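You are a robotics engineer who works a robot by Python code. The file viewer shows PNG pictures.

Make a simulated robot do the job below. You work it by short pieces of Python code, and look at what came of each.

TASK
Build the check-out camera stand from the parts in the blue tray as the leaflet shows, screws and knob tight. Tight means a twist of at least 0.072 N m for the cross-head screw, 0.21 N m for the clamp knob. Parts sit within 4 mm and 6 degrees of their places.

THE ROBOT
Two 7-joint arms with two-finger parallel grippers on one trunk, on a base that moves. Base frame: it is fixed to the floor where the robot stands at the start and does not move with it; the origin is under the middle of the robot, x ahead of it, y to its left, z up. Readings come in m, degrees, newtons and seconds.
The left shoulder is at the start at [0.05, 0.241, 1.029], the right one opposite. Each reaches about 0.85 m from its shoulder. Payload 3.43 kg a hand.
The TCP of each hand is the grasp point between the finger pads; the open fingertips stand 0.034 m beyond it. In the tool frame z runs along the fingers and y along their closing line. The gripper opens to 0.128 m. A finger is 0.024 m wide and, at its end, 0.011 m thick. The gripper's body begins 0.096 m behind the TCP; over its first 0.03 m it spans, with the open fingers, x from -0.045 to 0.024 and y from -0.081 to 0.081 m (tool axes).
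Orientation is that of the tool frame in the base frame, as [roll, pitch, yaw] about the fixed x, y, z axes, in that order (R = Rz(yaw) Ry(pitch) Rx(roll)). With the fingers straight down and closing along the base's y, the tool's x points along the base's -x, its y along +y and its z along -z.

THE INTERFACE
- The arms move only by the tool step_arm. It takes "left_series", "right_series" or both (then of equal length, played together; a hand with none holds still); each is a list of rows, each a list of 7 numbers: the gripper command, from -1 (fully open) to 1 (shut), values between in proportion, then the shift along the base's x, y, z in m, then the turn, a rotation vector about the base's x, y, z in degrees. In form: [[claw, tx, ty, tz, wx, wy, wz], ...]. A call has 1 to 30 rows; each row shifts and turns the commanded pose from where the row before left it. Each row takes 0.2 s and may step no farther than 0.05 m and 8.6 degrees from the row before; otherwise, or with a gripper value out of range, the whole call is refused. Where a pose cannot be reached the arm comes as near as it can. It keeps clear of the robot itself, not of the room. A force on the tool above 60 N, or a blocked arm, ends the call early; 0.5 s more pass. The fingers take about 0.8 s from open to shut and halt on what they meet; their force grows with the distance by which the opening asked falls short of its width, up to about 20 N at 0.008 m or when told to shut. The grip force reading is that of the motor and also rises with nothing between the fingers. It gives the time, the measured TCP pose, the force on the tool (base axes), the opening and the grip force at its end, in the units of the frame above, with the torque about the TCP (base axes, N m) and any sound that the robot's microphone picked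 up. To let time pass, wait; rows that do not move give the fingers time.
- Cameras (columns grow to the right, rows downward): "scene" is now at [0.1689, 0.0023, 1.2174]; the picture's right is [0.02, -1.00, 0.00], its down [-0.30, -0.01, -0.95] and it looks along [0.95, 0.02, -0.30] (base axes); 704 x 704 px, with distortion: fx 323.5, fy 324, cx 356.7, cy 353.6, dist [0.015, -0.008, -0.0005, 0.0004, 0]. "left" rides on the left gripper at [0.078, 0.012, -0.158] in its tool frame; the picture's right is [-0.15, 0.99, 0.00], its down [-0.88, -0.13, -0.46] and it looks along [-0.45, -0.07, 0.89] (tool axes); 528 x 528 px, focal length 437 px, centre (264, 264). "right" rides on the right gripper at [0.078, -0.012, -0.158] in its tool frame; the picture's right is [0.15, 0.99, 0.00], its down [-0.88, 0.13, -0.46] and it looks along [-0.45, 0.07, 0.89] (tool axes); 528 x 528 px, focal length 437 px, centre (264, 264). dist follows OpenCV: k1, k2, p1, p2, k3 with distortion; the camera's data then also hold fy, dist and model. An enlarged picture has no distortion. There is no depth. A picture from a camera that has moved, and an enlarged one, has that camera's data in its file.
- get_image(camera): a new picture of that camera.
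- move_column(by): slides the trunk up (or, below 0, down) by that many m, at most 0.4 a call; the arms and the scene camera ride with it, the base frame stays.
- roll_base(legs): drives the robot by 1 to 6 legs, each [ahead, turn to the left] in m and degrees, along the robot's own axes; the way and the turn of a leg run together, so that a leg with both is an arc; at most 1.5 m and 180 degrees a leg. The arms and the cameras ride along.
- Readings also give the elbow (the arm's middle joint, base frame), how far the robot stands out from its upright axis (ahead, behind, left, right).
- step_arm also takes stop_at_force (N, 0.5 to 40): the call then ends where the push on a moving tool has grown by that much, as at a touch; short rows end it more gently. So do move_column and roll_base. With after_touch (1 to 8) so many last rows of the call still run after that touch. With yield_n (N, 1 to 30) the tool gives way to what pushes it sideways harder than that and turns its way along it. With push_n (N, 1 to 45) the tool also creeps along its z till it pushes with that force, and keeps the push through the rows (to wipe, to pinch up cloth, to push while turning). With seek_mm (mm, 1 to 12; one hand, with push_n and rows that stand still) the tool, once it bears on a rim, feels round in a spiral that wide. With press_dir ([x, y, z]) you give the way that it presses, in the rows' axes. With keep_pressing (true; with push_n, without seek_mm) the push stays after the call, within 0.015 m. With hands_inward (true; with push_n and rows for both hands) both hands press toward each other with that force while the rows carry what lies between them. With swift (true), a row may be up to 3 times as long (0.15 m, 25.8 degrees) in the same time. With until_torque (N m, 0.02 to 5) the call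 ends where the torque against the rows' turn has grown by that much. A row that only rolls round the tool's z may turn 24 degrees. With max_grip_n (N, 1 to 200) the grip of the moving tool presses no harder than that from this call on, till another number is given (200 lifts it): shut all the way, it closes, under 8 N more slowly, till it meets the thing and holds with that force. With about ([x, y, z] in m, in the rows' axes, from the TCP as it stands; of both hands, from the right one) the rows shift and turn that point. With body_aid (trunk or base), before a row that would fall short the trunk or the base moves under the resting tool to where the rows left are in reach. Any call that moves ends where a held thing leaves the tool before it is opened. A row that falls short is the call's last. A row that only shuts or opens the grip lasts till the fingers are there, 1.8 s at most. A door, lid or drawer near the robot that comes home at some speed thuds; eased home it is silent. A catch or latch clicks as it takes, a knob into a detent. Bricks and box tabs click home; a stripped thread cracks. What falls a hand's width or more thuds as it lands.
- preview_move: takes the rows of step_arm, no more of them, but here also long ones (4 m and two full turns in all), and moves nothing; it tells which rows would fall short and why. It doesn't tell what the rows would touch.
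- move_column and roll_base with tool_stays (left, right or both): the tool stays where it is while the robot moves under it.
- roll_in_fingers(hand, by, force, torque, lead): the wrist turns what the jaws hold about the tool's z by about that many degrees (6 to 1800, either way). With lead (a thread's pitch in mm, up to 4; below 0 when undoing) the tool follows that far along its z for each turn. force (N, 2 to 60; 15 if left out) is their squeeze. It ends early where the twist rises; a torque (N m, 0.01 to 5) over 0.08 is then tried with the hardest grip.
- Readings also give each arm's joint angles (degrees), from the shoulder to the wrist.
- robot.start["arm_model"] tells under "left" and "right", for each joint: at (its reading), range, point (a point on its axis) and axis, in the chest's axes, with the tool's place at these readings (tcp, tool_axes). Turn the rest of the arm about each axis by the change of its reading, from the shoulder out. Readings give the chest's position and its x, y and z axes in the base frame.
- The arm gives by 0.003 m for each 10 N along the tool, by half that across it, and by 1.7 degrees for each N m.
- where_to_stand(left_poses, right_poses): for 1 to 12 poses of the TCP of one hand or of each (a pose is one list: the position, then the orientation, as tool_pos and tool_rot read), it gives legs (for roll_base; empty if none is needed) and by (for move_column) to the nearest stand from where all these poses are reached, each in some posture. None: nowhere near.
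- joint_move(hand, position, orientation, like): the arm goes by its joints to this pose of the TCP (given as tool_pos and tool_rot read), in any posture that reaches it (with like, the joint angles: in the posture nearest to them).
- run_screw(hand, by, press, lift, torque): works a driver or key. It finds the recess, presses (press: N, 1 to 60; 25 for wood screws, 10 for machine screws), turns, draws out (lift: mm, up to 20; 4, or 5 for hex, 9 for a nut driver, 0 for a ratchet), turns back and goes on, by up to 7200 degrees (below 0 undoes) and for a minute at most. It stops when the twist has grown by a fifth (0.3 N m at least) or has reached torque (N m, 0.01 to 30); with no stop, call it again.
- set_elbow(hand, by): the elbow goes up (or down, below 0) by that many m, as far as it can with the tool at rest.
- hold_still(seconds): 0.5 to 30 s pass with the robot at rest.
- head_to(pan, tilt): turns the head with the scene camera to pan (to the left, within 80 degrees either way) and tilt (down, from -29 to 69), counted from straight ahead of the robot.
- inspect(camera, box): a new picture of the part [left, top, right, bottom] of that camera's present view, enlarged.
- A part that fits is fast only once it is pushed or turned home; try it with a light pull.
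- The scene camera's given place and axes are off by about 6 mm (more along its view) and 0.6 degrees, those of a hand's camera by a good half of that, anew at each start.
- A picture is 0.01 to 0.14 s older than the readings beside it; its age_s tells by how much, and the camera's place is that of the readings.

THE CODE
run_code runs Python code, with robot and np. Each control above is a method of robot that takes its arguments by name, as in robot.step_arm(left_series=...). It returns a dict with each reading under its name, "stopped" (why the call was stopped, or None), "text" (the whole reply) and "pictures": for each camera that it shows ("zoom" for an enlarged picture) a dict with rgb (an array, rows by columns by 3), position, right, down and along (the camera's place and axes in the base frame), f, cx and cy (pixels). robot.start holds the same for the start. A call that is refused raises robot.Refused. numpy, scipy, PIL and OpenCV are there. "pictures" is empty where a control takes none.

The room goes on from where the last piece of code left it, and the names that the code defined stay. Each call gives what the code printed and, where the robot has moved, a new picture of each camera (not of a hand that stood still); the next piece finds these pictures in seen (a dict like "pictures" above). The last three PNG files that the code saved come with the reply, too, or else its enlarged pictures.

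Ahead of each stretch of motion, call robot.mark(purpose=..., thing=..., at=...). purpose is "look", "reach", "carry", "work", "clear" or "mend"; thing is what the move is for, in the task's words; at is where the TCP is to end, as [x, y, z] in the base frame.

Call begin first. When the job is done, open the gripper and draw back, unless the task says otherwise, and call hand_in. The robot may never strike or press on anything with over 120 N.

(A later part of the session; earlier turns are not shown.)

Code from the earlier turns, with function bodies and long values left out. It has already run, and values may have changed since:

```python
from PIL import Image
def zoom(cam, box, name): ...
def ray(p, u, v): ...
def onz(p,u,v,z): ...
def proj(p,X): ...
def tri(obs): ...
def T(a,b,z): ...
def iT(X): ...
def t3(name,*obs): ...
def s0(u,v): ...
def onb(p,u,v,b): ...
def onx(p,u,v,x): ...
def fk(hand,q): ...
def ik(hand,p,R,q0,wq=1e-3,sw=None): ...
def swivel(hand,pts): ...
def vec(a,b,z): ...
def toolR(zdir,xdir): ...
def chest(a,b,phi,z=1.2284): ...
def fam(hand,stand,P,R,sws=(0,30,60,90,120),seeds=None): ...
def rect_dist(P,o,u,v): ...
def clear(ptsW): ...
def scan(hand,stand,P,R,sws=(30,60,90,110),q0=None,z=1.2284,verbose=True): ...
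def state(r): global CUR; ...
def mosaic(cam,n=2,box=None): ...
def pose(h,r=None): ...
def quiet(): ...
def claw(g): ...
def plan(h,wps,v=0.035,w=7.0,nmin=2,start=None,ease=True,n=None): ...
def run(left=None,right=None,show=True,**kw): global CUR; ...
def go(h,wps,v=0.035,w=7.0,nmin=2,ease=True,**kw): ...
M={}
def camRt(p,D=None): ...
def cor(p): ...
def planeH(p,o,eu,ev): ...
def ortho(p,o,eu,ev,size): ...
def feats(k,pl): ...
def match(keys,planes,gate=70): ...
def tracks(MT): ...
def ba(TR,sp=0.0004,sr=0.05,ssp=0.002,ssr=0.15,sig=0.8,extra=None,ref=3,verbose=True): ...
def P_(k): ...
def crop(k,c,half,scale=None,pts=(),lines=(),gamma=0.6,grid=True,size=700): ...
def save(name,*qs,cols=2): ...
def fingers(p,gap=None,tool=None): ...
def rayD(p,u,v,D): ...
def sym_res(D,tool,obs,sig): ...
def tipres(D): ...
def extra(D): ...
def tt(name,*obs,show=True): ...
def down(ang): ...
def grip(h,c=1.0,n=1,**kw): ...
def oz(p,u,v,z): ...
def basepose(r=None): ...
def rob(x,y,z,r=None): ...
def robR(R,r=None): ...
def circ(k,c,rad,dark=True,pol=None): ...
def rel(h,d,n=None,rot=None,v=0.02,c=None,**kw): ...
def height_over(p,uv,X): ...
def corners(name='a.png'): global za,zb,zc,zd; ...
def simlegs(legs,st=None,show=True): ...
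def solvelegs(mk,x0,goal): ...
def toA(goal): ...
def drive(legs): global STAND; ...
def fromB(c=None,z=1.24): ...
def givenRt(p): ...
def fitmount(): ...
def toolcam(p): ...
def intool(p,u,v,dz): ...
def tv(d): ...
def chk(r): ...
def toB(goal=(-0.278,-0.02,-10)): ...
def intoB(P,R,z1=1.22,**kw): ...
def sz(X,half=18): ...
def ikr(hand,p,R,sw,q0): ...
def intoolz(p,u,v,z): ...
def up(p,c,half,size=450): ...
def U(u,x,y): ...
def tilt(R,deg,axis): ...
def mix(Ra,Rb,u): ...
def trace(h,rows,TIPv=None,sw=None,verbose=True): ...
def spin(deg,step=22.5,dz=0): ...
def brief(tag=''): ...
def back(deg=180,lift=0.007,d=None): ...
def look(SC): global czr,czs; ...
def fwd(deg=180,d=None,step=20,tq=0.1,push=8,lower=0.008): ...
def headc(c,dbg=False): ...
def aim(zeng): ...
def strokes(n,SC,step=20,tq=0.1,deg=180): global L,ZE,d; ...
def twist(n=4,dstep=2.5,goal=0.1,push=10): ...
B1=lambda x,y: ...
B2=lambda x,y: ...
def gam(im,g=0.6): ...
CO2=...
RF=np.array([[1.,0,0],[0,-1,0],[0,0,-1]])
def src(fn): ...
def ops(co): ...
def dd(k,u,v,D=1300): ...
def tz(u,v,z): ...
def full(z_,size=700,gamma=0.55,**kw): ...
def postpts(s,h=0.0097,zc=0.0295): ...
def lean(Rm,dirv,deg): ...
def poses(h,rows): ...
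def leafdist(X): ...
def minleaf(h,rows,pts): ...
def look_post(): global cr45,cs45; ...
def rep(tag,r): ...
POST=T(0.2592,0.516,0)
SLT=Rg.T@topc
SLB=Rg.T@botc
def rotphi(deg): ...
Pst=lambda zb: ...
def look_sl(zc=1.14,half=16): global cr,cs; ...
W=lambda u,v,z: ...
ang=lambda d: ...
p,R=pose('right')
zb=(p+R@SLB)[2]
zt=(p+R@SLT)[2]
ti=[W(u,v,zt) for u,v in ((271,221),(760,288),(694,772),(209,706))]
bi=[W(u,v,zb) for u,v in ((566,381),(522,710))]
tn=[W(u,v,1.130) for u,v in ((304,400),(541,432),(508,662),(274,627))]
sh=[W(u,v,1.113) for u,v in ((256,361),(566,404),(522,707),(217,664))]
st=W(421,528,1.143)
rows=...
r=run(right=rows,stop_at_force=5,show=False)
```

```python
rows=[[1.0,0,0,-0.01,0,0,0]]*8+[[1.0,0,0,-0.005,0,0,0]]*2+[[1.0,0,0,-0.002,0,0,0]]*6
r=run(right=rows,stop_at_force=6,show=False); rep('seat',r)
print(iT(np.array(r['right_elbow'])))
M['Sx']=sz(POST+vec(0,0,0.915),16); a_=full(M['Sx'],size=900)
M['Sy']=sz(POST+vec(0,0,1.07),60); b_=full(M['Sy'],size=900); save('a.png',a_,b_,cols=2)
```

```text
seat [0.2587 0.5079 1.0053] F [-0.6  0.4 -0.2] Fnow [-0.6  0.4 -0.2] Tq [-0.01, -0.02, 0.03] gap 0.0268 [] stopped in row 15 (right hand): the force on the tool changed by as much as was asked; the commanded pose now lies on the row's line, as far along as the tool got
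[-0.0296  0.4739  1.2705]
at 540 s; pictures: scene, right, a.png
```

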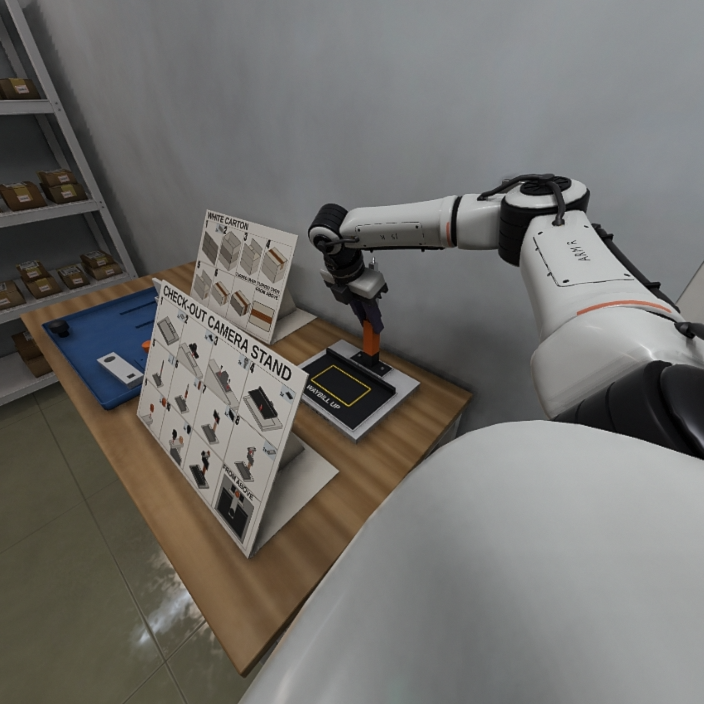

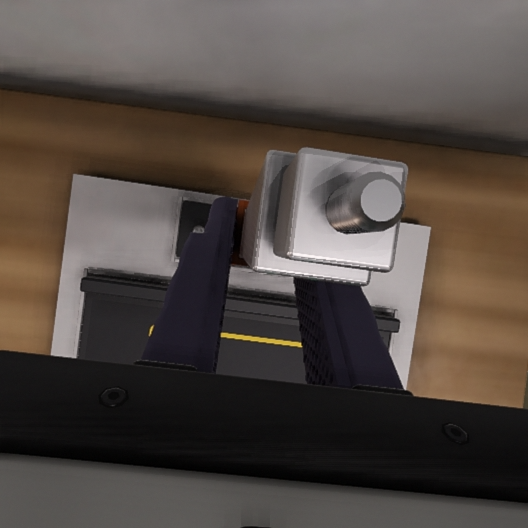

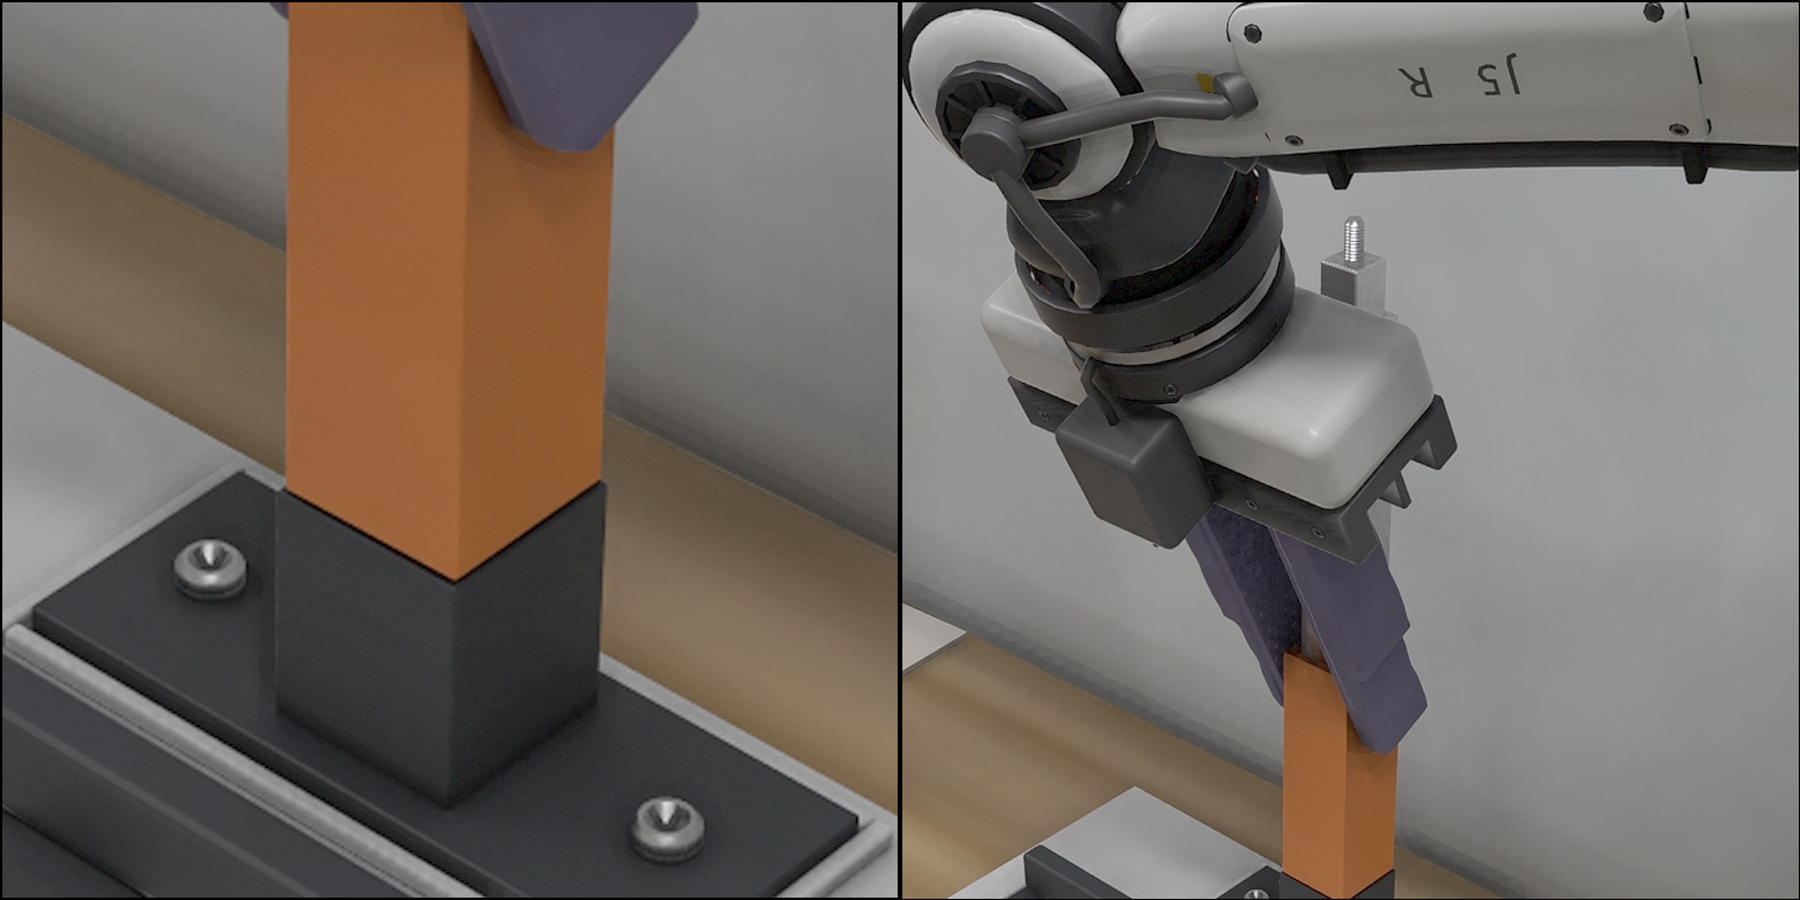

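```python
r=run(right=[[1.0,0,0,0,0,0,0]]*3,push_n=14,press_dir=[0,0,-1],show=False); rep('press',r)
```

```text
press [0.2577 0.5076 1.0046] F [-0.7  1.8  8.3] Fnow [-1.6  2.8 14.5] Tq [-0.03, 0.09, 0.03] gap 0.0268 [] None
at 541 s; pictures: scene
```

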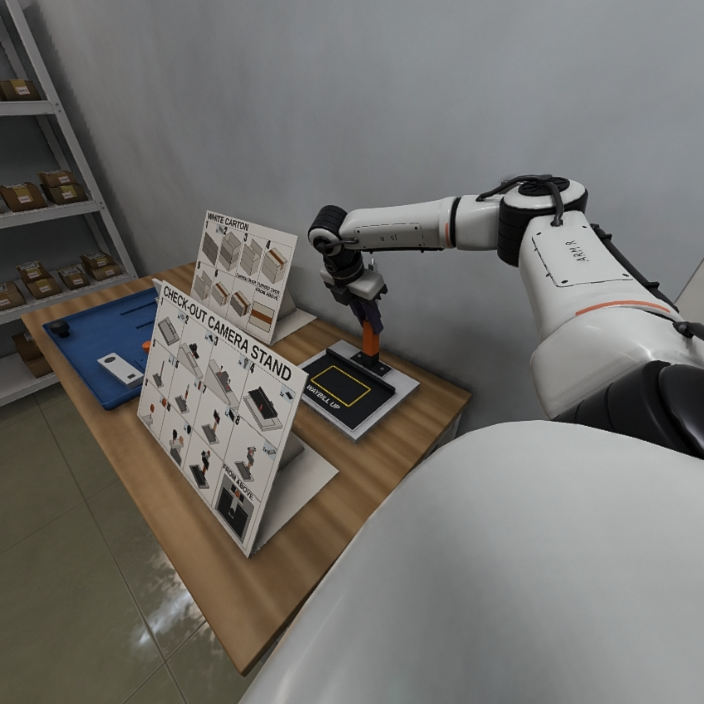

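```python
p,R=pose('right')
g2=claw(0.042)
robot.mark(purpose='clear',thing='sleeve',at=list(rob(0.40,-0.2,1.24)))
r=run(right=[[1.0,*vec(0,0.0005,0.005),0,0,0],[g2,0,0,0.001,0,0,0]],show=False); rep('open',r)
assert r['right_finger_gap']>0.037
p,R=pose('right')
Rcar=down(175); Pcar=rob(0.40,-0.2,1.24); g3=claw(0.032)
wps=[(p-R[:,2]*0.07,R,g2),(p-R[:,2]*0.16+vec(0,-0.015,0),R,g2),(T(0.22,0.31,1.225),mix(R,Rcar,0.6),g3),(Pcar,Rcar,g3)]
rows=plan('right',wps,v=0.036,w=7.5); print(len(rows),minleaf('right',rows,[(0,0,0.034),(-0.045,0,-0.1),(-0.045,0,-0.15)])); trace('right',rows)
pv=robot.preview_move(right_series=rows)['text']; print(pv[:300])
```

```text
open [0.26   0.507  1.0035] F [ 0.3 -0.6  0.4] Fnow [ 0.3 -0.6  0.4] Tq [-0.02, 0.0, -0.03] gap 0.042 [] None
17 0.07966566220287116
2 [0.26 0.47 1.08] [ 128.   66. -131.   84.  -98.   96.  112.] err 0 0 elb [-0.02  0.46  1.31] clr [0.181 0.354 0.085] tip 
5 [0.26 0.41 1.16] [ 136.   59. -129.   85.  -89.  104.  115.] err 0 0 elb [-0.02  0.44  1.35] clr [0.206 0.427 0.107] tip 
8 [0.23 0.33 1.21] [ 144.   54. -129.   87.  -73.  107.  119.] err 0 0 elb [-0.03  0.43  1.38] clr [0.214 0.505 0.119] tip 
11 [0.2  0.24 1.23] [ 143.   51. -120.   94.  -63.  106.  132.] err 0 0 elb [-0.02  0.41  1.39] clr [0.213 0.566 0.135] tip 
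14 [0.16 0.14 1.24] [ 137.   45. -107.   98.  -56.  104.  146.] err 0 0 elb [0.01 0.38 1.4 ] clr [0.206 0.586 0.164] tip 
16 [0.15 0.11 1.24] [ 135.   42. -103.   98.  -55.  102.  151.] err 0 0 elb [0.02 0.37 1.4 ] clr [0.203 0.583 0.178] tip 
every row is in reach
at 542 s; pictures: scene, right, left
```

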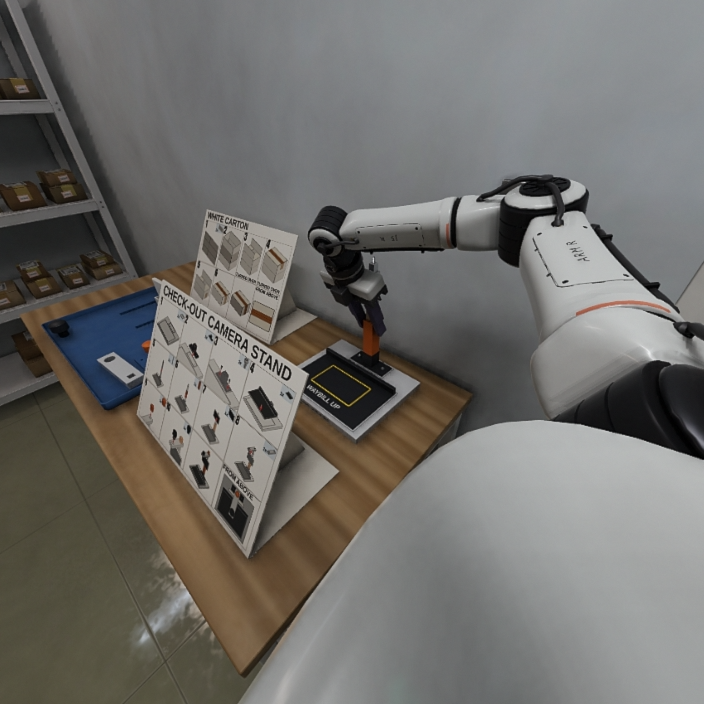

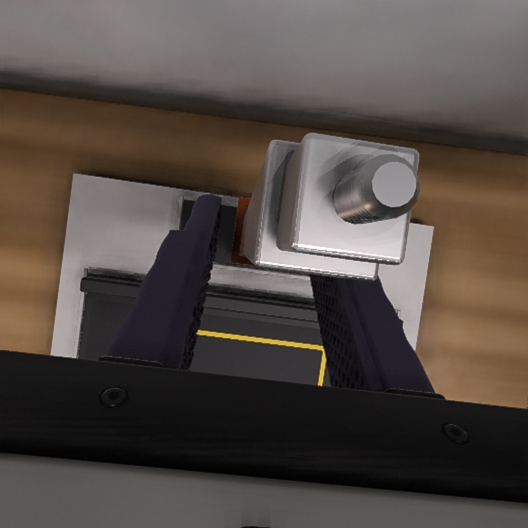

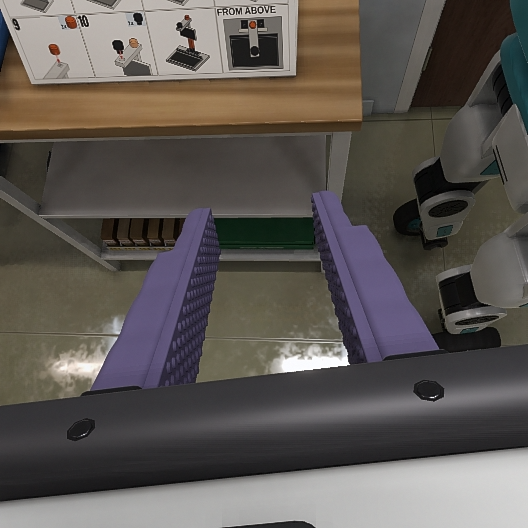

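```python
r=chk(run(right=rows))
M['S53']=sz(POST+vec(0,0,1.02),60); Image.fromarray(gam(M['S53']['rgb'])).save('a.png')
sdS=vec(np.cos(np.radians(-5.5)),np.sin(np.radians(-5.5)),0); nS=vec(-np.sin(np.radians(-5.5)),np.cos(np.radians(-5.5)),0)
PSg=T(0.9566,0.2949,0.937-0.045+0.034)+nS*0.0195+sdS*0.036
RSg=down(264.5)
scan('right',(0.62,-0.32,15),PSg,RSg,sws=(90,110,130),q0=[100,50,-110,60,-80,80,150])
legs=toA((0.63,-0.315,15))
robot.mark(purpose='reach',thing='screen',at=list(PSg))
r=drive(legs)
```

```text
t 545.6 stop None | base [-0.275 -0.02 ] phi -9.4 out [0.485, 0.28, 0.588, 0.501] cz 1.2316
 left: tcp [ 0.0959 -0.3385  1.2259] rot [-179.8  -45.2  -33.6] gap 0.0454 gf 0.0 F [0.3 0.2 0.6] q [ 122.   70. -101.   95.  -38.   86.  -59.] elb [-0.21 -0.57  1.3 ]
 right: tcp [0.1492 0.1133 1.2405] rot [179.9   0.1 -38.1] gap 0.032 gf 0.1 F [-0.4 -0.1  0.3] q [ 139.   41. -109.   99.  -52.  100.  149.] elb [0.01 0.37 1.41]
 >> right joints allow a turn about the tool's z of: [40.0, -330.0]
 >> stops so far: 1
   sw 90 [ 78.  58. -83.  59. -93.  84. 160.] err 0.0 0.0 elbow [0.71 0.22 1.19] clr [0.142 0.198 0.252]
   sw 110 [  96.   57. -116.   59.  -76.   74.  159.] err 0.0 0.0 elbow [0.72 0.21 1.24] clr [0.166 0.198 0.252]
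   sw 130 [ 109.   50. -144.   59.  -57.   65.  155.] err 0.0 0.0 elbow [0.74 0.2  1.28] clr [0.196 0.198 0.252]
[[-0.1, 70.6], [0.6495, -80.0], [0.3361, 0.0], [0.18, -15.0]]
  -> -0.342 0.046 -80.0 min dist 0.296
  -> 0.116 -0.338 -0.0 min dist 0.296
  -> 0.452 -0.338 -0.0 min dist 0.296
  -> 0.63 -0.315 15.0 min dist 0.296
t 555.8 stop None | base [ 0.621 -0.324] phi 15.4 out [0.486, 0.28, 0.587, 0.501] cz 1.2327
 left: tcp [ 1.0915 -0.4567  1.2256] rot [-179.9  -45.2  -58.3] gap 0.0454 gf 0.0 F [ 0.1  0.4 -0.3] q [ 122.   70. -100.   95.  -38.   86.  -59.] elb [ 0.91 -0.79  1.29]
 right: tcp [ 0.9508 -0.0239  1.2392] rot [179.9   0.1 -62.7] gap 0.032 gf 0.1 F [ 0.4 -0.1  0.8] q [ 140.   41. -110.   99.  -52.   99.  149.] elb [0.71 0.15 1.42]
 >> stops so far: 1
 >> cut short: leg 2
at 556 s; pictures: scene, right, left, a.png
```

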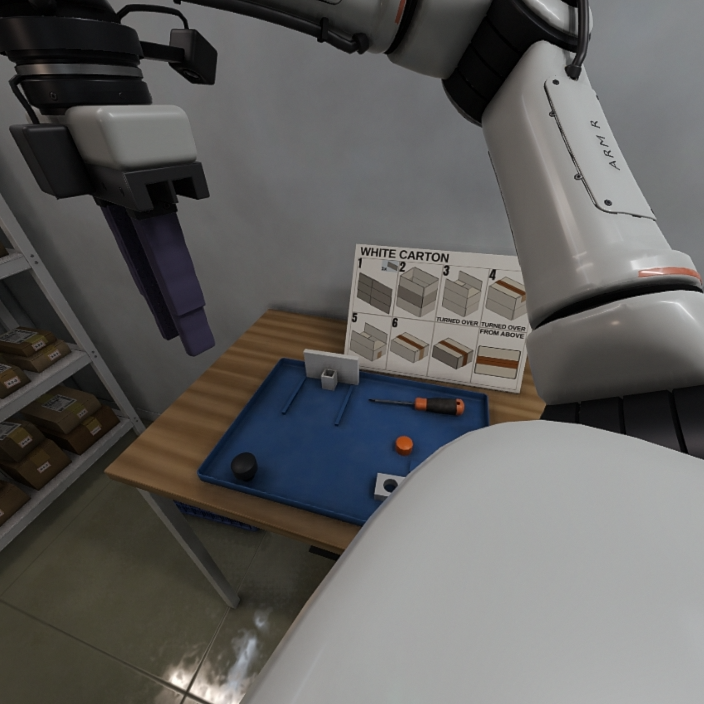

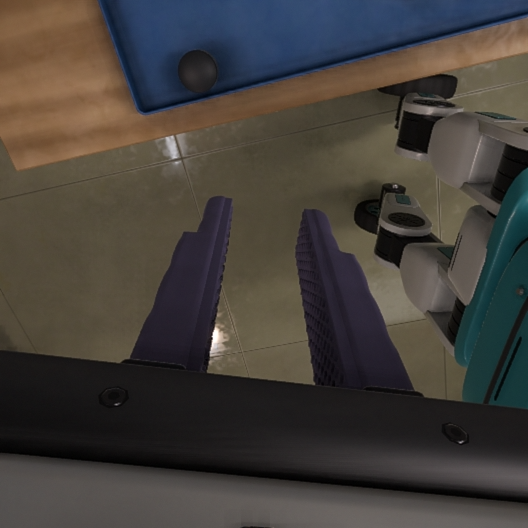

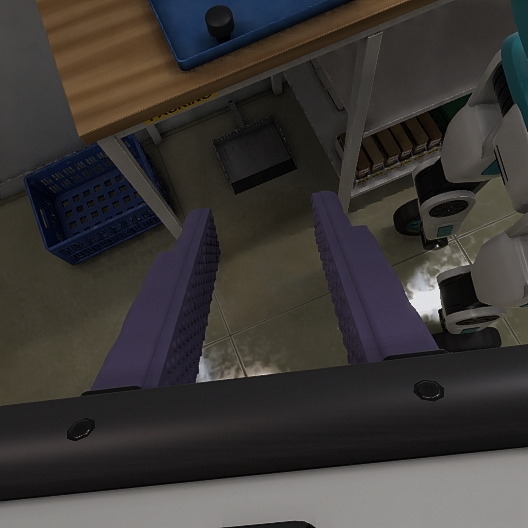

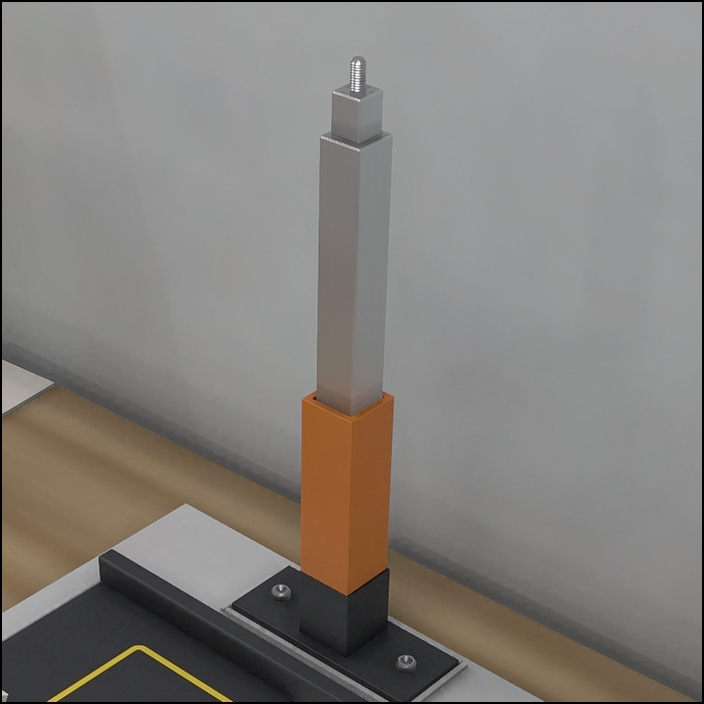

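```python
M['S54']=sz(T(0.958,0.31,0.90),34); cs=full(M['S54'],size=900,pts=CO2); cr=full(M['R51'],size=900,pts=CO2)
save('a.png',cs,cr,cols=2)
PT=[tt('panel +a front top',dd('L37',133,463),dd('S37',519,99),dd('S36',402,259,1400)),
    tt('panel -a front top',dd('L37',303,101),dd('S37',753,204),dd('S36',655,252,1400)),
    tt('panel +a rear top',dd('L37',92,455),dd('S37',530,86),dd('S36',404,243,1400)),
    tt('panel -a rear top',dd('L37',277,93),dd('S37',760,190),dd('S36',651,236,1400))]
```

```text
panel +a front top [1.0202 0.3055 0.9335] [1.06 1.75 2.19]
panel -a front top [0.8934 0.318  0.9313] [0.71 2.48 2.08]
panel +a rear top [1.0216 0.3171 0.9346] [0.91 1.11 1.57]
panel -a rear top [0.8953 0.3242 0.9356] [1.51 1.93 1.96]
at 556 s; pictures: a.png
```

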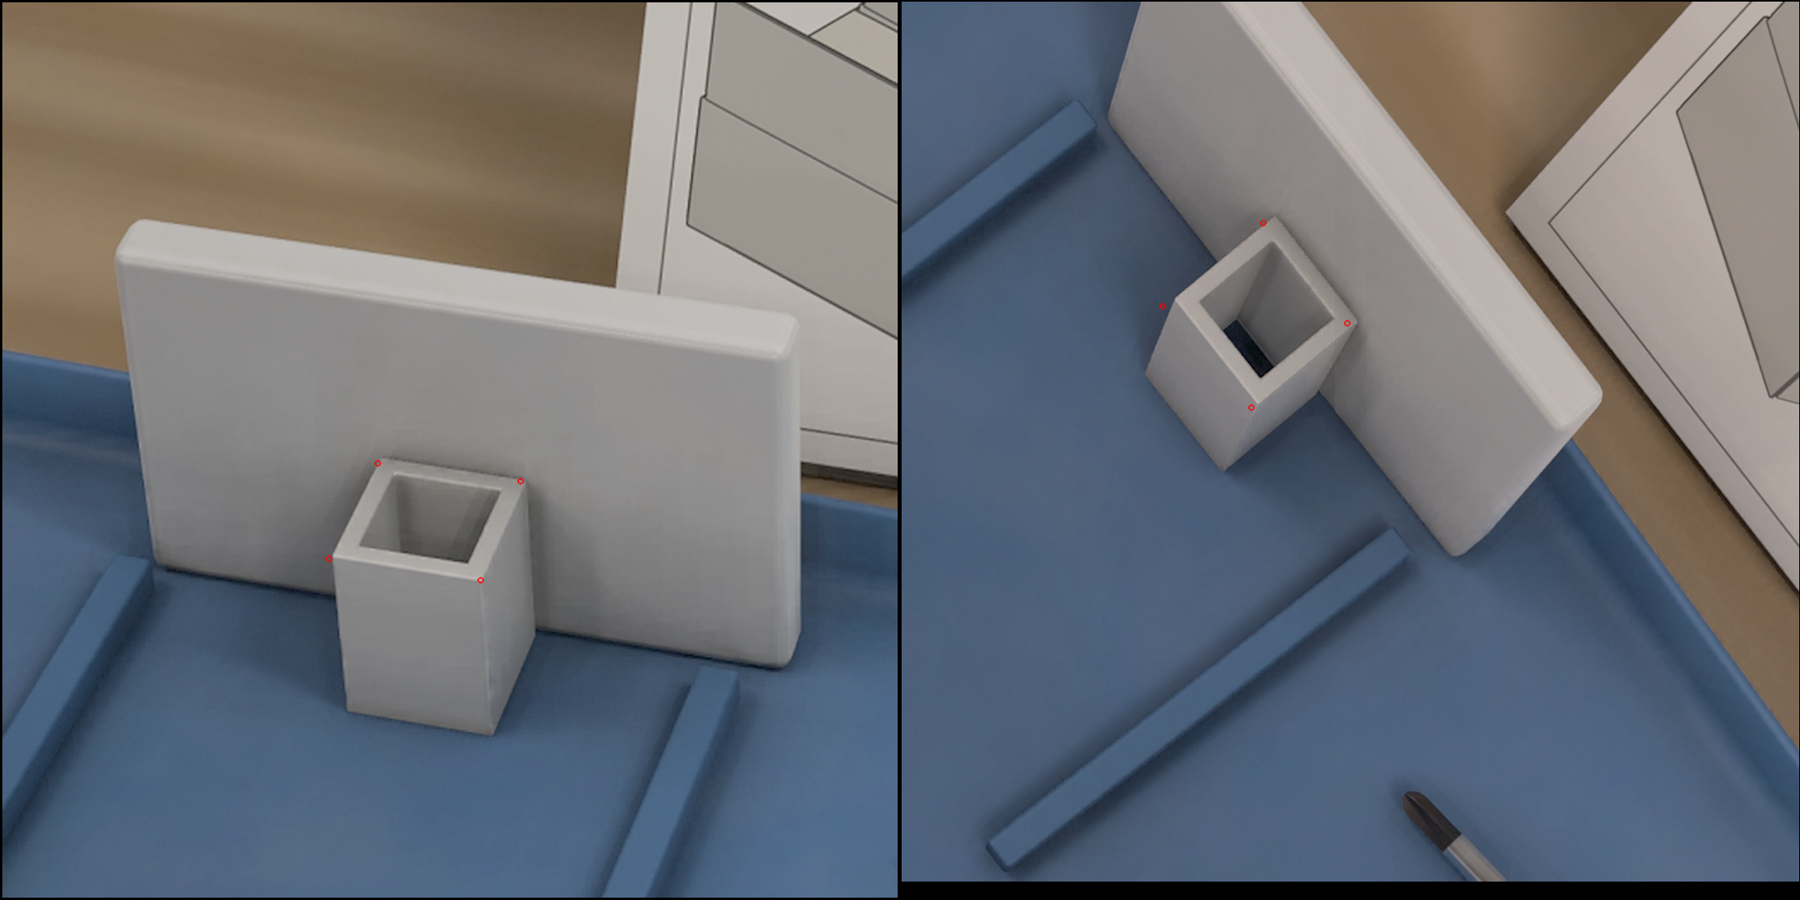

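```python
RSg=down(265)
PSg=T(0.9945,0.3125,0.929)
PSa=PSg+vec(0,0,0.056)
p,R=pose('right')
wps=[(T(0.975,0.16,1.16),down(228),g3),(PSa+vec(0,-0.008,0.04),down(260),g3),(PSa,RSg,g3)]
rows=plan('right',wps,v=0.04,w=8); print(len(rows)); trace('right',rows)
pv=robot.preview_move(right_series=rows)['text']; print(pv[:300])
assert 'every row is in reach' in pv
r=run(right=rows)
M['R55']=mosaic('right',2,[130,30,400,300]); cr=full(M['R55'],size=1200,pts=CO2+PT)
save('a.png',cr,cols=1)
```

```text
14
2 [0.96 0.06 1.2 ] [ 142.   48. -122.   97.  -57.   96.  148.] err 0 0 elb [0.69 0.17 1.4 ] clr [0.236 0.426 0.377] tip 
5 [0.97 0.15 1.16] [ 140.   53. -132.   88.  -62.   92.  147.] err 0 0 elb [0.68 0.19 1.38] clr [0.22  0.399 0.36 ] tip 
8 [0.98 0.23 1.09] [ 129.   56. -131.   78.  -69.   87.  152.] err 0 0 elb [0.69 0.2  1.34] clr [0.2   0.351 0.332] tip 
11 [0.99 0.31 1.02] [ 111.   56. -122.   61.  -73.   83.  155.] err 0 0 elb [0.71 0.21 1.29] clr [0.185 0.25  0.257] tip 
13 [0.99 0.31 0.99] [ 104.   56. -119.   59.  -74.   80.  159.] err 0 0 elb [0.72 0.21 1.27] clr [0.178 0.227 0.251] tip 
every row is in reach
t 559.1 stop None | base [ 0.621 -0.324] phi 15.4 out [0.577, 0.28, 0.587, 0.584] cz 1.2309
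 left: tcp [ 1.0918 -0.4567  1.2259] rot [-179.8  -45.2  -58.4] gap 0.0454 gf 0.2 F [ 0.1 -0.1 -0.2] q [ 122.   70. -100.   95.  -38.   86.  -59.] elb [ 0.91 -0.79  1.29]
 right: tcp [0.9951 0.3123 0.9871] rot [ 180.    -0.2 -128.3] gap 0.032 gf 0.1 F [ 0.4 -0.3  0. ] q [ 107.   55. -124.   58.  -71.   79.  158.] elb [0.72 0.21 1.28]
 >> right joints allow a turn about the tool's z of: [10.0, -330.0]
 >> stops so far: 1
at 559 s; pictures: scene, right, a.png
```

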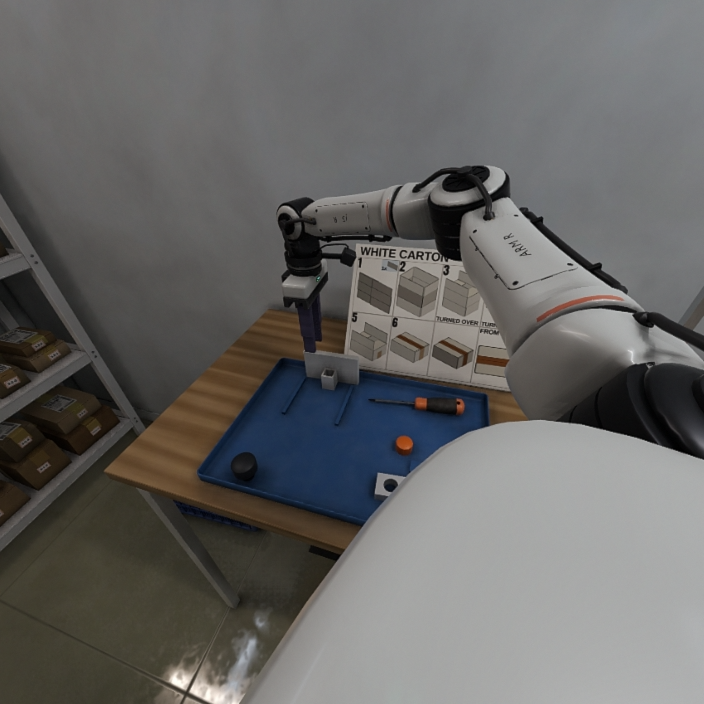

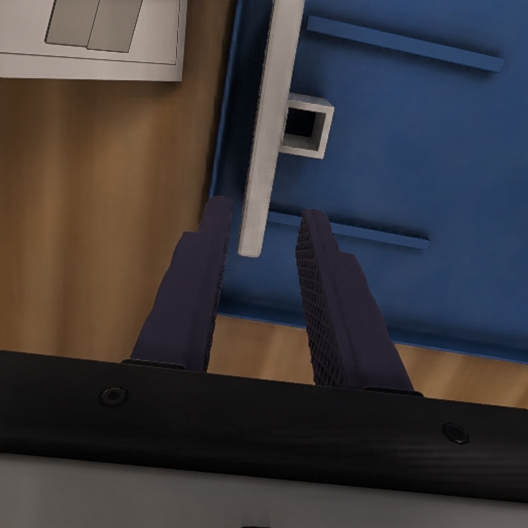

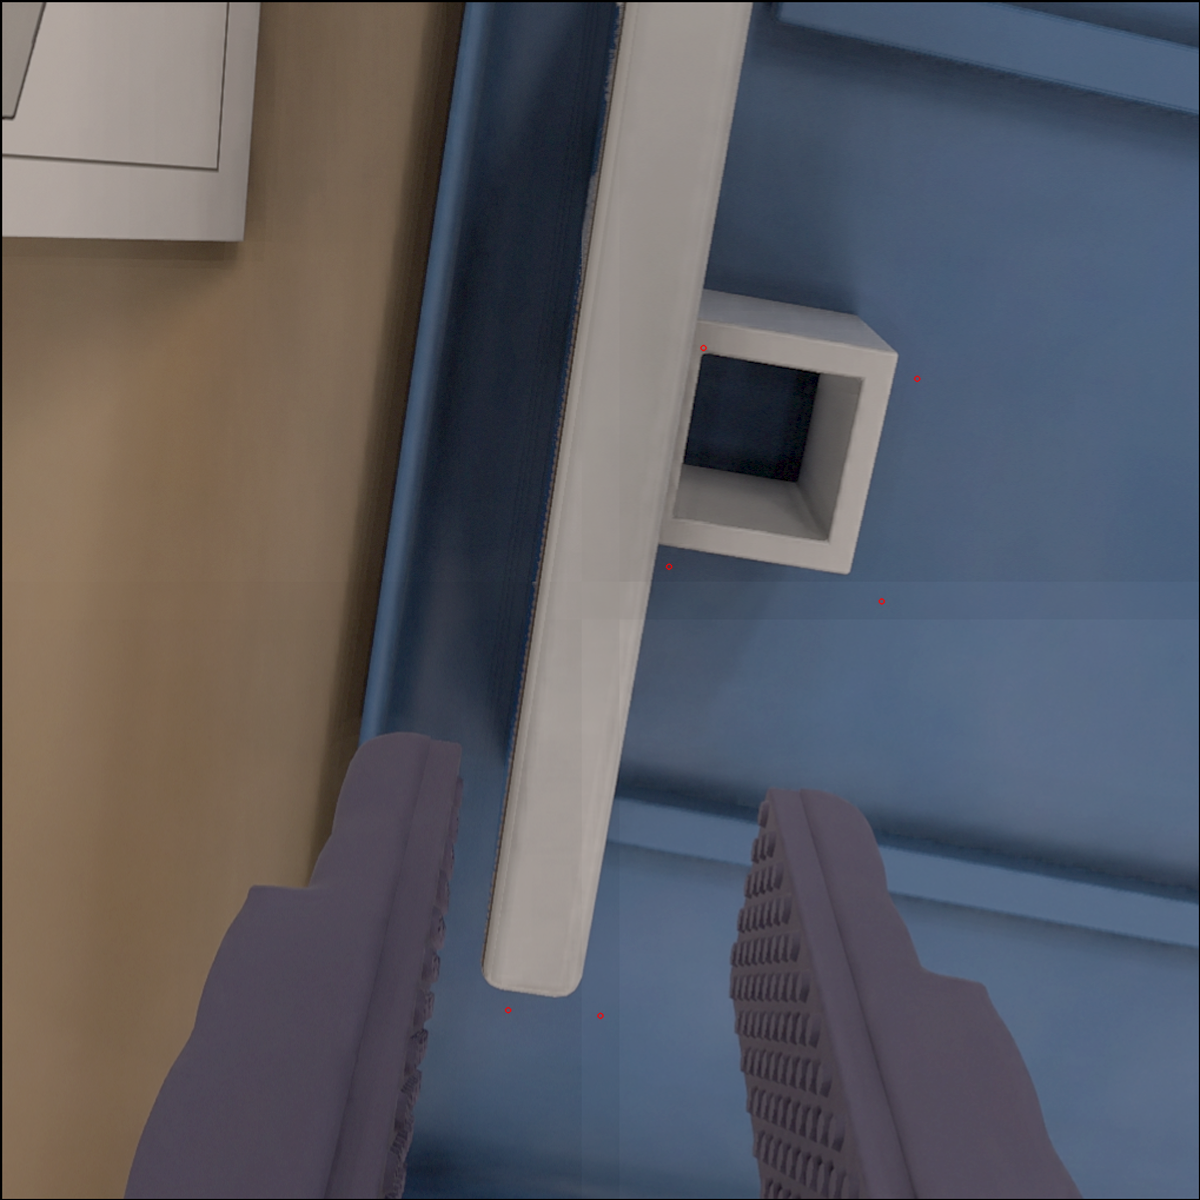

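```python
p,R=pose('right')
zt=p[2]-0.9335
for nm_,uv_ in dict(l0=(622,10),l1=(560,450),l2=(485,965),r0=(751,10),r1=(678,450),r2=(583,975),end=(530,995)).items(): print(nm_,intoolz(cr,*uv_,zt))
zc=p[2]-0.896
ci=[intoolz(cr,*uv_,zc) for uv_ in ((702,353),(864,377),(830,541),(672,517))]; print(np.array(ci),np.mean(ci,0))
print('outer',[intoolz(cr,*uv_,zc) for uv_ in ((899,354),(849,574))]); print('bottom inner',intoolz(cr,797,482,p[2]-0.854),'bottom outer',intoolz(cr,853,314,p[2]-0.854))
```

```text
l0 [ 0.0821 -0.0101  0.0536]
l1 [ 0.0393 -0.0103  0.0536]
l2 [-0.0237 -0.0107  0.0536]
r0 [0.084  0.0025 0.0536]
r1 [0.0412 0.0025 0.0536]
r2 [-0.0232  0.0015  0.0536]
end [-0.027  -0.0046  0.0536]
[[0.0469 0.0062 0.0911]
 [0.0471 0.027  0.0911]
 [0.0263 0.027  0.0911]
 [0.0263 0.0059 0.0911]] [0.0367 0.0165 0.0911]
outer [array([0.0505, 0.0307, 0.0911]), array([0.0224, 0.0303, 0.0911])]
bottom inner [0.0256 0.0269 0.1331] bottom outer [0.0503 0.0303 0.1331]
at 559 s; pictures: none, as the robot has not moved
```

```python
dy=R[:,1]*(-0.0044)
rows=[[g3,*(dy+vec(0,0,-0.012)),0,0,-0.4],[g3,0,0,-0.02,0,0,0],[g3,0,0,-0.018,0,0,0],[claw(0.027),0,0,-0.008,0,0,0]]
r=run(right=rows,show=False); rep('down',r)
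z_=robot.get_image(camera='right')['pictures']['right']; Image.fromarray(gam(z_['rgb'][60:330,130:400])).resize((810,810),Image.LANCZOS).save('pre.png')
if np.linalg.norm(r['right_wrist_force'])<2.5:
    r=grip('right',1.0)
M['R56']=mosaic('right',2,[170,60,400,290]); cr=full(M['R56'],size=1100)
save('a.png',cr,cols=1)
```

```text
down [0.9973 0.3147 0.9278] F [-0.6  0.3  0.7] Fnow [-0.6  0.3  0.7] Tq [-0.04, 0.02, -0.02] gap 0.0269 [] None
t 561.2 stop None | base [ 0.621 -0.324] phi 15.4 out [0.579, 0.28, 0.587, 0.586] cz 1.231
 left: tcp [ 1.0917 -0.4567  1.2259] rot [-179.8  -45.2  -58.4] gap 0.0454 gf 0.0 F [-0.4  0.1  0.6] q [ 122.   70. -100.   95.  -38.   86.  -59.] elb [ 0.91 -0.79  1.29]
 right: tcp [0.9972 0.3149 0.928 ] rot [ 179.9    0.  -128.6] gap 0.0127 gf 20.3 F [0.1 0.1 0.6] q [  99.   54. -124.   55.  -70.   72.  157.] elb [0.73 0.2  1.25]
 >> left_mean force: [-0.17, 0.18, -0.11]
 >> right_mean force: [0.16, 0.15, 0.11]
 >> right joints allow a turn about the tool's z of: [20.0, -330.0]
 >> stops so far: 1
at 561 s; pictures: scene, right, pre.png, a.png
```

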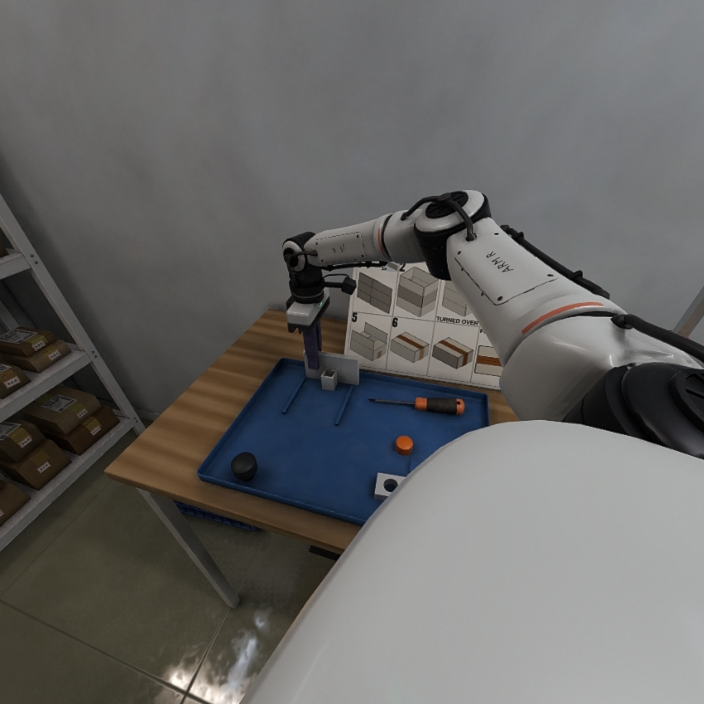

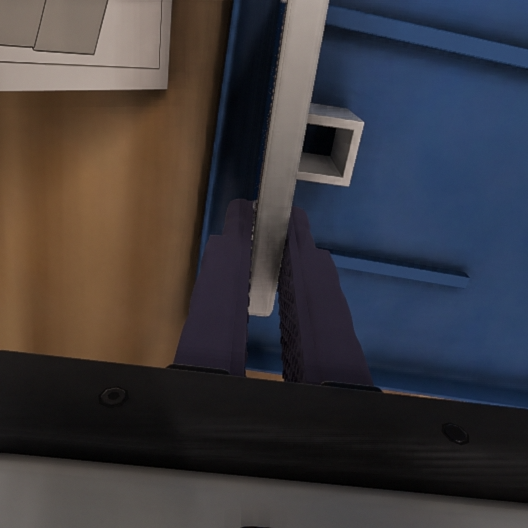

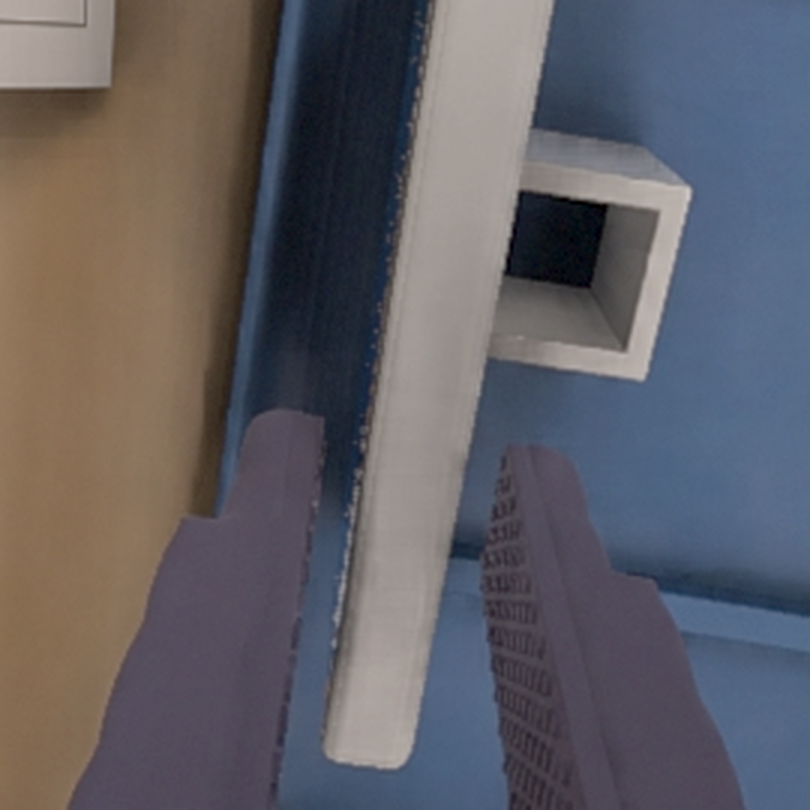

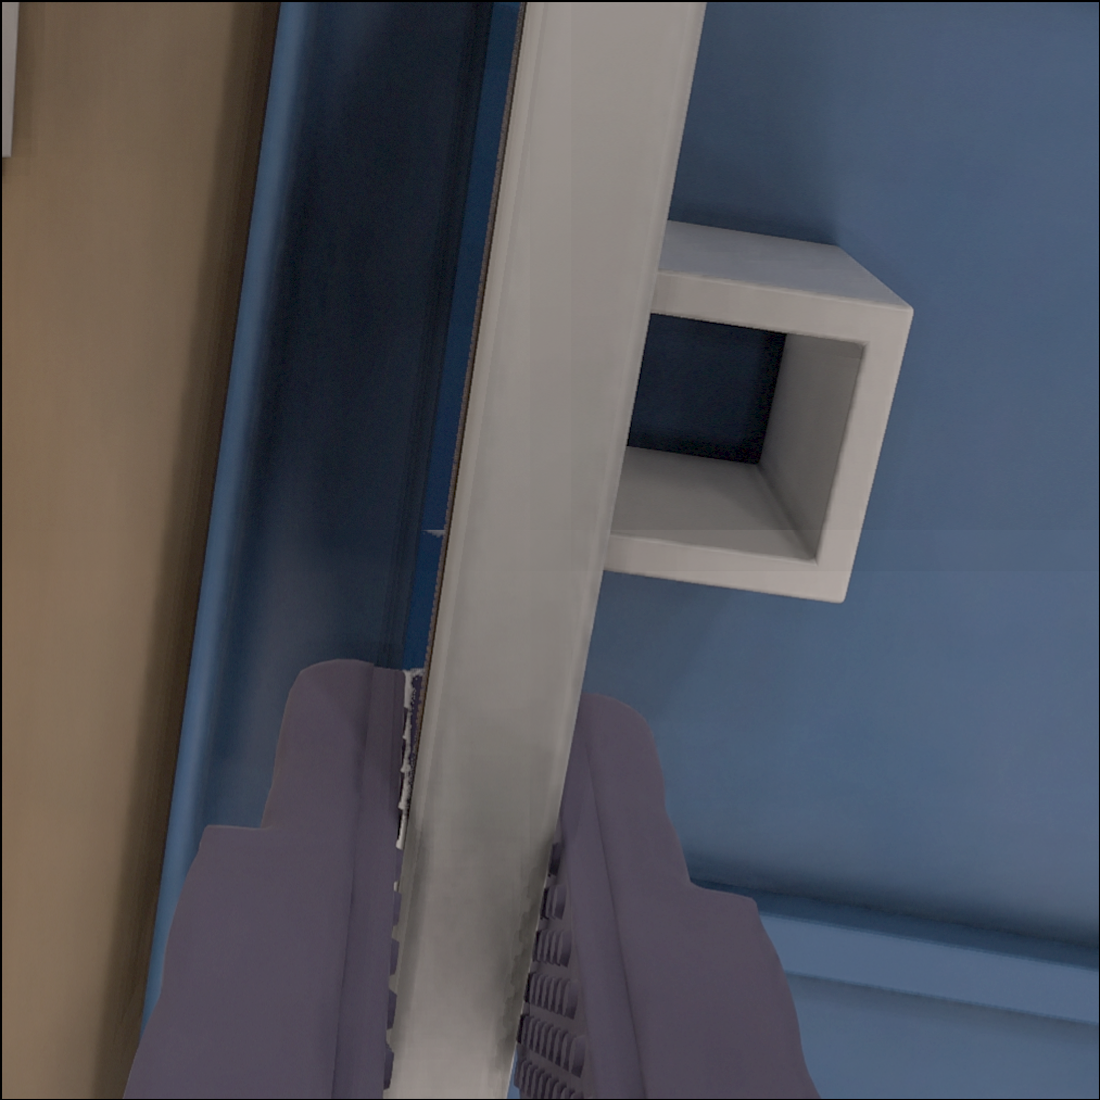

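```python
pg,Rg=pose('right'); CR56=cr
zc=pg[2]-0.896; zb=pg[2]-0.854
i1,i2=[intoolz(cr,*uv_,zc) for uv_ in ((866,344),(817,561))]; o1,o2=[intoolz(cr,*uv_,zc) for uv_ in ((913,309),(844,603))]
bi=intoolz(cr,758,464,zb); bo=intoolz(cr,836,246,zb)
print(i1,i2,o1,o2,bi,bo, intoolz(cr,651,313,zc),intoolz(cr,610,533,zc))
COB=np.array([(i1[0]+i2[0])/2,(i1[1]+i2[1])/2-0.0105,zb]); print(COB)
Rcar=robR(RF); Pcar=rob(0.40,-0.2,1.26)
wps=[(pg+vec(0,-0.002,0.05),Rg,1.0),(T(0.985,0.27,1.07),down(235),1.0),(T(0.97,0.13,1.18),down(170),1.0),(Pcar,Rcar,1.0)]
rows=plan('right',wps,v=0.04,w=8.2); print(len(rows)); trace('right',rows,np.array([0.10,0,zb]))
pv=robot.preview_move(right_series=rows)['text']; print(pv[:300])
assert 'every row is in reach' in pv
RSs=down(90.4); PSs=lambda zb_: POST+vec(0,0,zb_)-RSs@COB
robot.mark(purpose='carry',thing='screen',at=list(PSs(0.9967)))
r=run(right=rows)
M['R57']=mosaic('right',2,[170,60,400,290]); cr=full(M['R57'],size=1100)
save('a.png',cr,cols=1)
```

```text
[0.0493 0.0303 0.032 ] [0.0289 0.0306 0.032 ] [0.053  0.0338 0.032 ] [0.0252 0.0341 0.032 ] [0.0282 0.0309 0.074 ] [0.0528 0.0341 0.074 ] [0.0491 0.0103 0.032 ] [0.0286 0.0103 0.032 ]
[0.0391 0.0199 0.074 ]
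23
2 [0.99 0.3  1.01] [ 115.   55. -133.   63.  -67.   78.  151.] err 0 0 elb [0.71 0.21 1.3 ] clr [0.192 0.249 0.263] tip [0.9  0.32 0.93]
5 [0.98 0.26 1.07] [ 130.   54. -141.   72.  -64.   82.  133.] err 0 0 elb [0.69 0.2  1.34] clr [0.205 0.314 0.299] tip [0.91 0.33 1.  ]
8 [0.98 0.21 1.11] [ 139.   52. -143.   81.  -61.   84.  117.] err 0 0 elb [0.68 0.19 1.37] clr [0.216 0.379 0.35 ] tip [0.93 0.3  1.04]
11 [0.97 0.16 1.16] [ 145.   50. -142.   88.  -58.   87.  101.] err 0 0 elb [0.67 0.18 1.39] clr [0.228 0.417 0.37 ] tip [0.97 0.26 1.08]
14 [0.97 0.11 1.19] [ 148.   46. -138.   92.  -54.   90.   85.] err 0 0 elb [0.67 0.17 1.41] clr [0.238 0.439 0.383] tip [1.   0.2  1.12]
17 [0.96 0.05 1.22] [ 149.   43. -131.   95.  -51.   93.   70.] err 0 0 elb [0.68 0.15 1.43] clr [0.247 0.458 0.396] tip [1.03 0.12 1.15]
20 [ 0.95 -0.01  1.25] [ 148.   39. -121.   96.  -47.   97.   55.] err 0 0 elb [0.69 0.14 1.44] clr [0.255 0.478 0.412] tip [1.05 0.03 1.18]
22 [ 0.95 -0.02  1.26] [ 147.   37. -118.   95.  -46.   98.   50.] err 0 0 elb [0.7  0.13 1.44] clr [0.258 0.484 0.418] tip [1.05 0.   1.19]
every row is in reach
t 566.2 stop None | base [ 0.621 -0.324] phi 15.4 out [0.501, 0.28, 0.587, 0.497] cz 1.2321
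 left: tcp [ 1.0918 -0.4564  1.2259] rot [-179.7  -45.1  -58.4] gap 0.0454 gf 0.1 F [ 0.2  0.2 -0.5] q [ 122.   70. -100.   95.  -38.   86.  -59.] elb [ 0.91 -0.79  1.29]
 right: tcp [ 0.951  -0.0223  1.2625] rot [-179.9    0.5   31.7] gap 0.0127 gf 20.4 F [-1.3 -0.5 -1.9] q [132.  42. -97.  95. -56. 108.  57.] elb [0.73 0.16 1.39]
 >> right joints allow a turn about the tool's z of: [140.0, -230.0]
 >> stops so far: 1
at 566 s; pictures: scene, right, a.png
```

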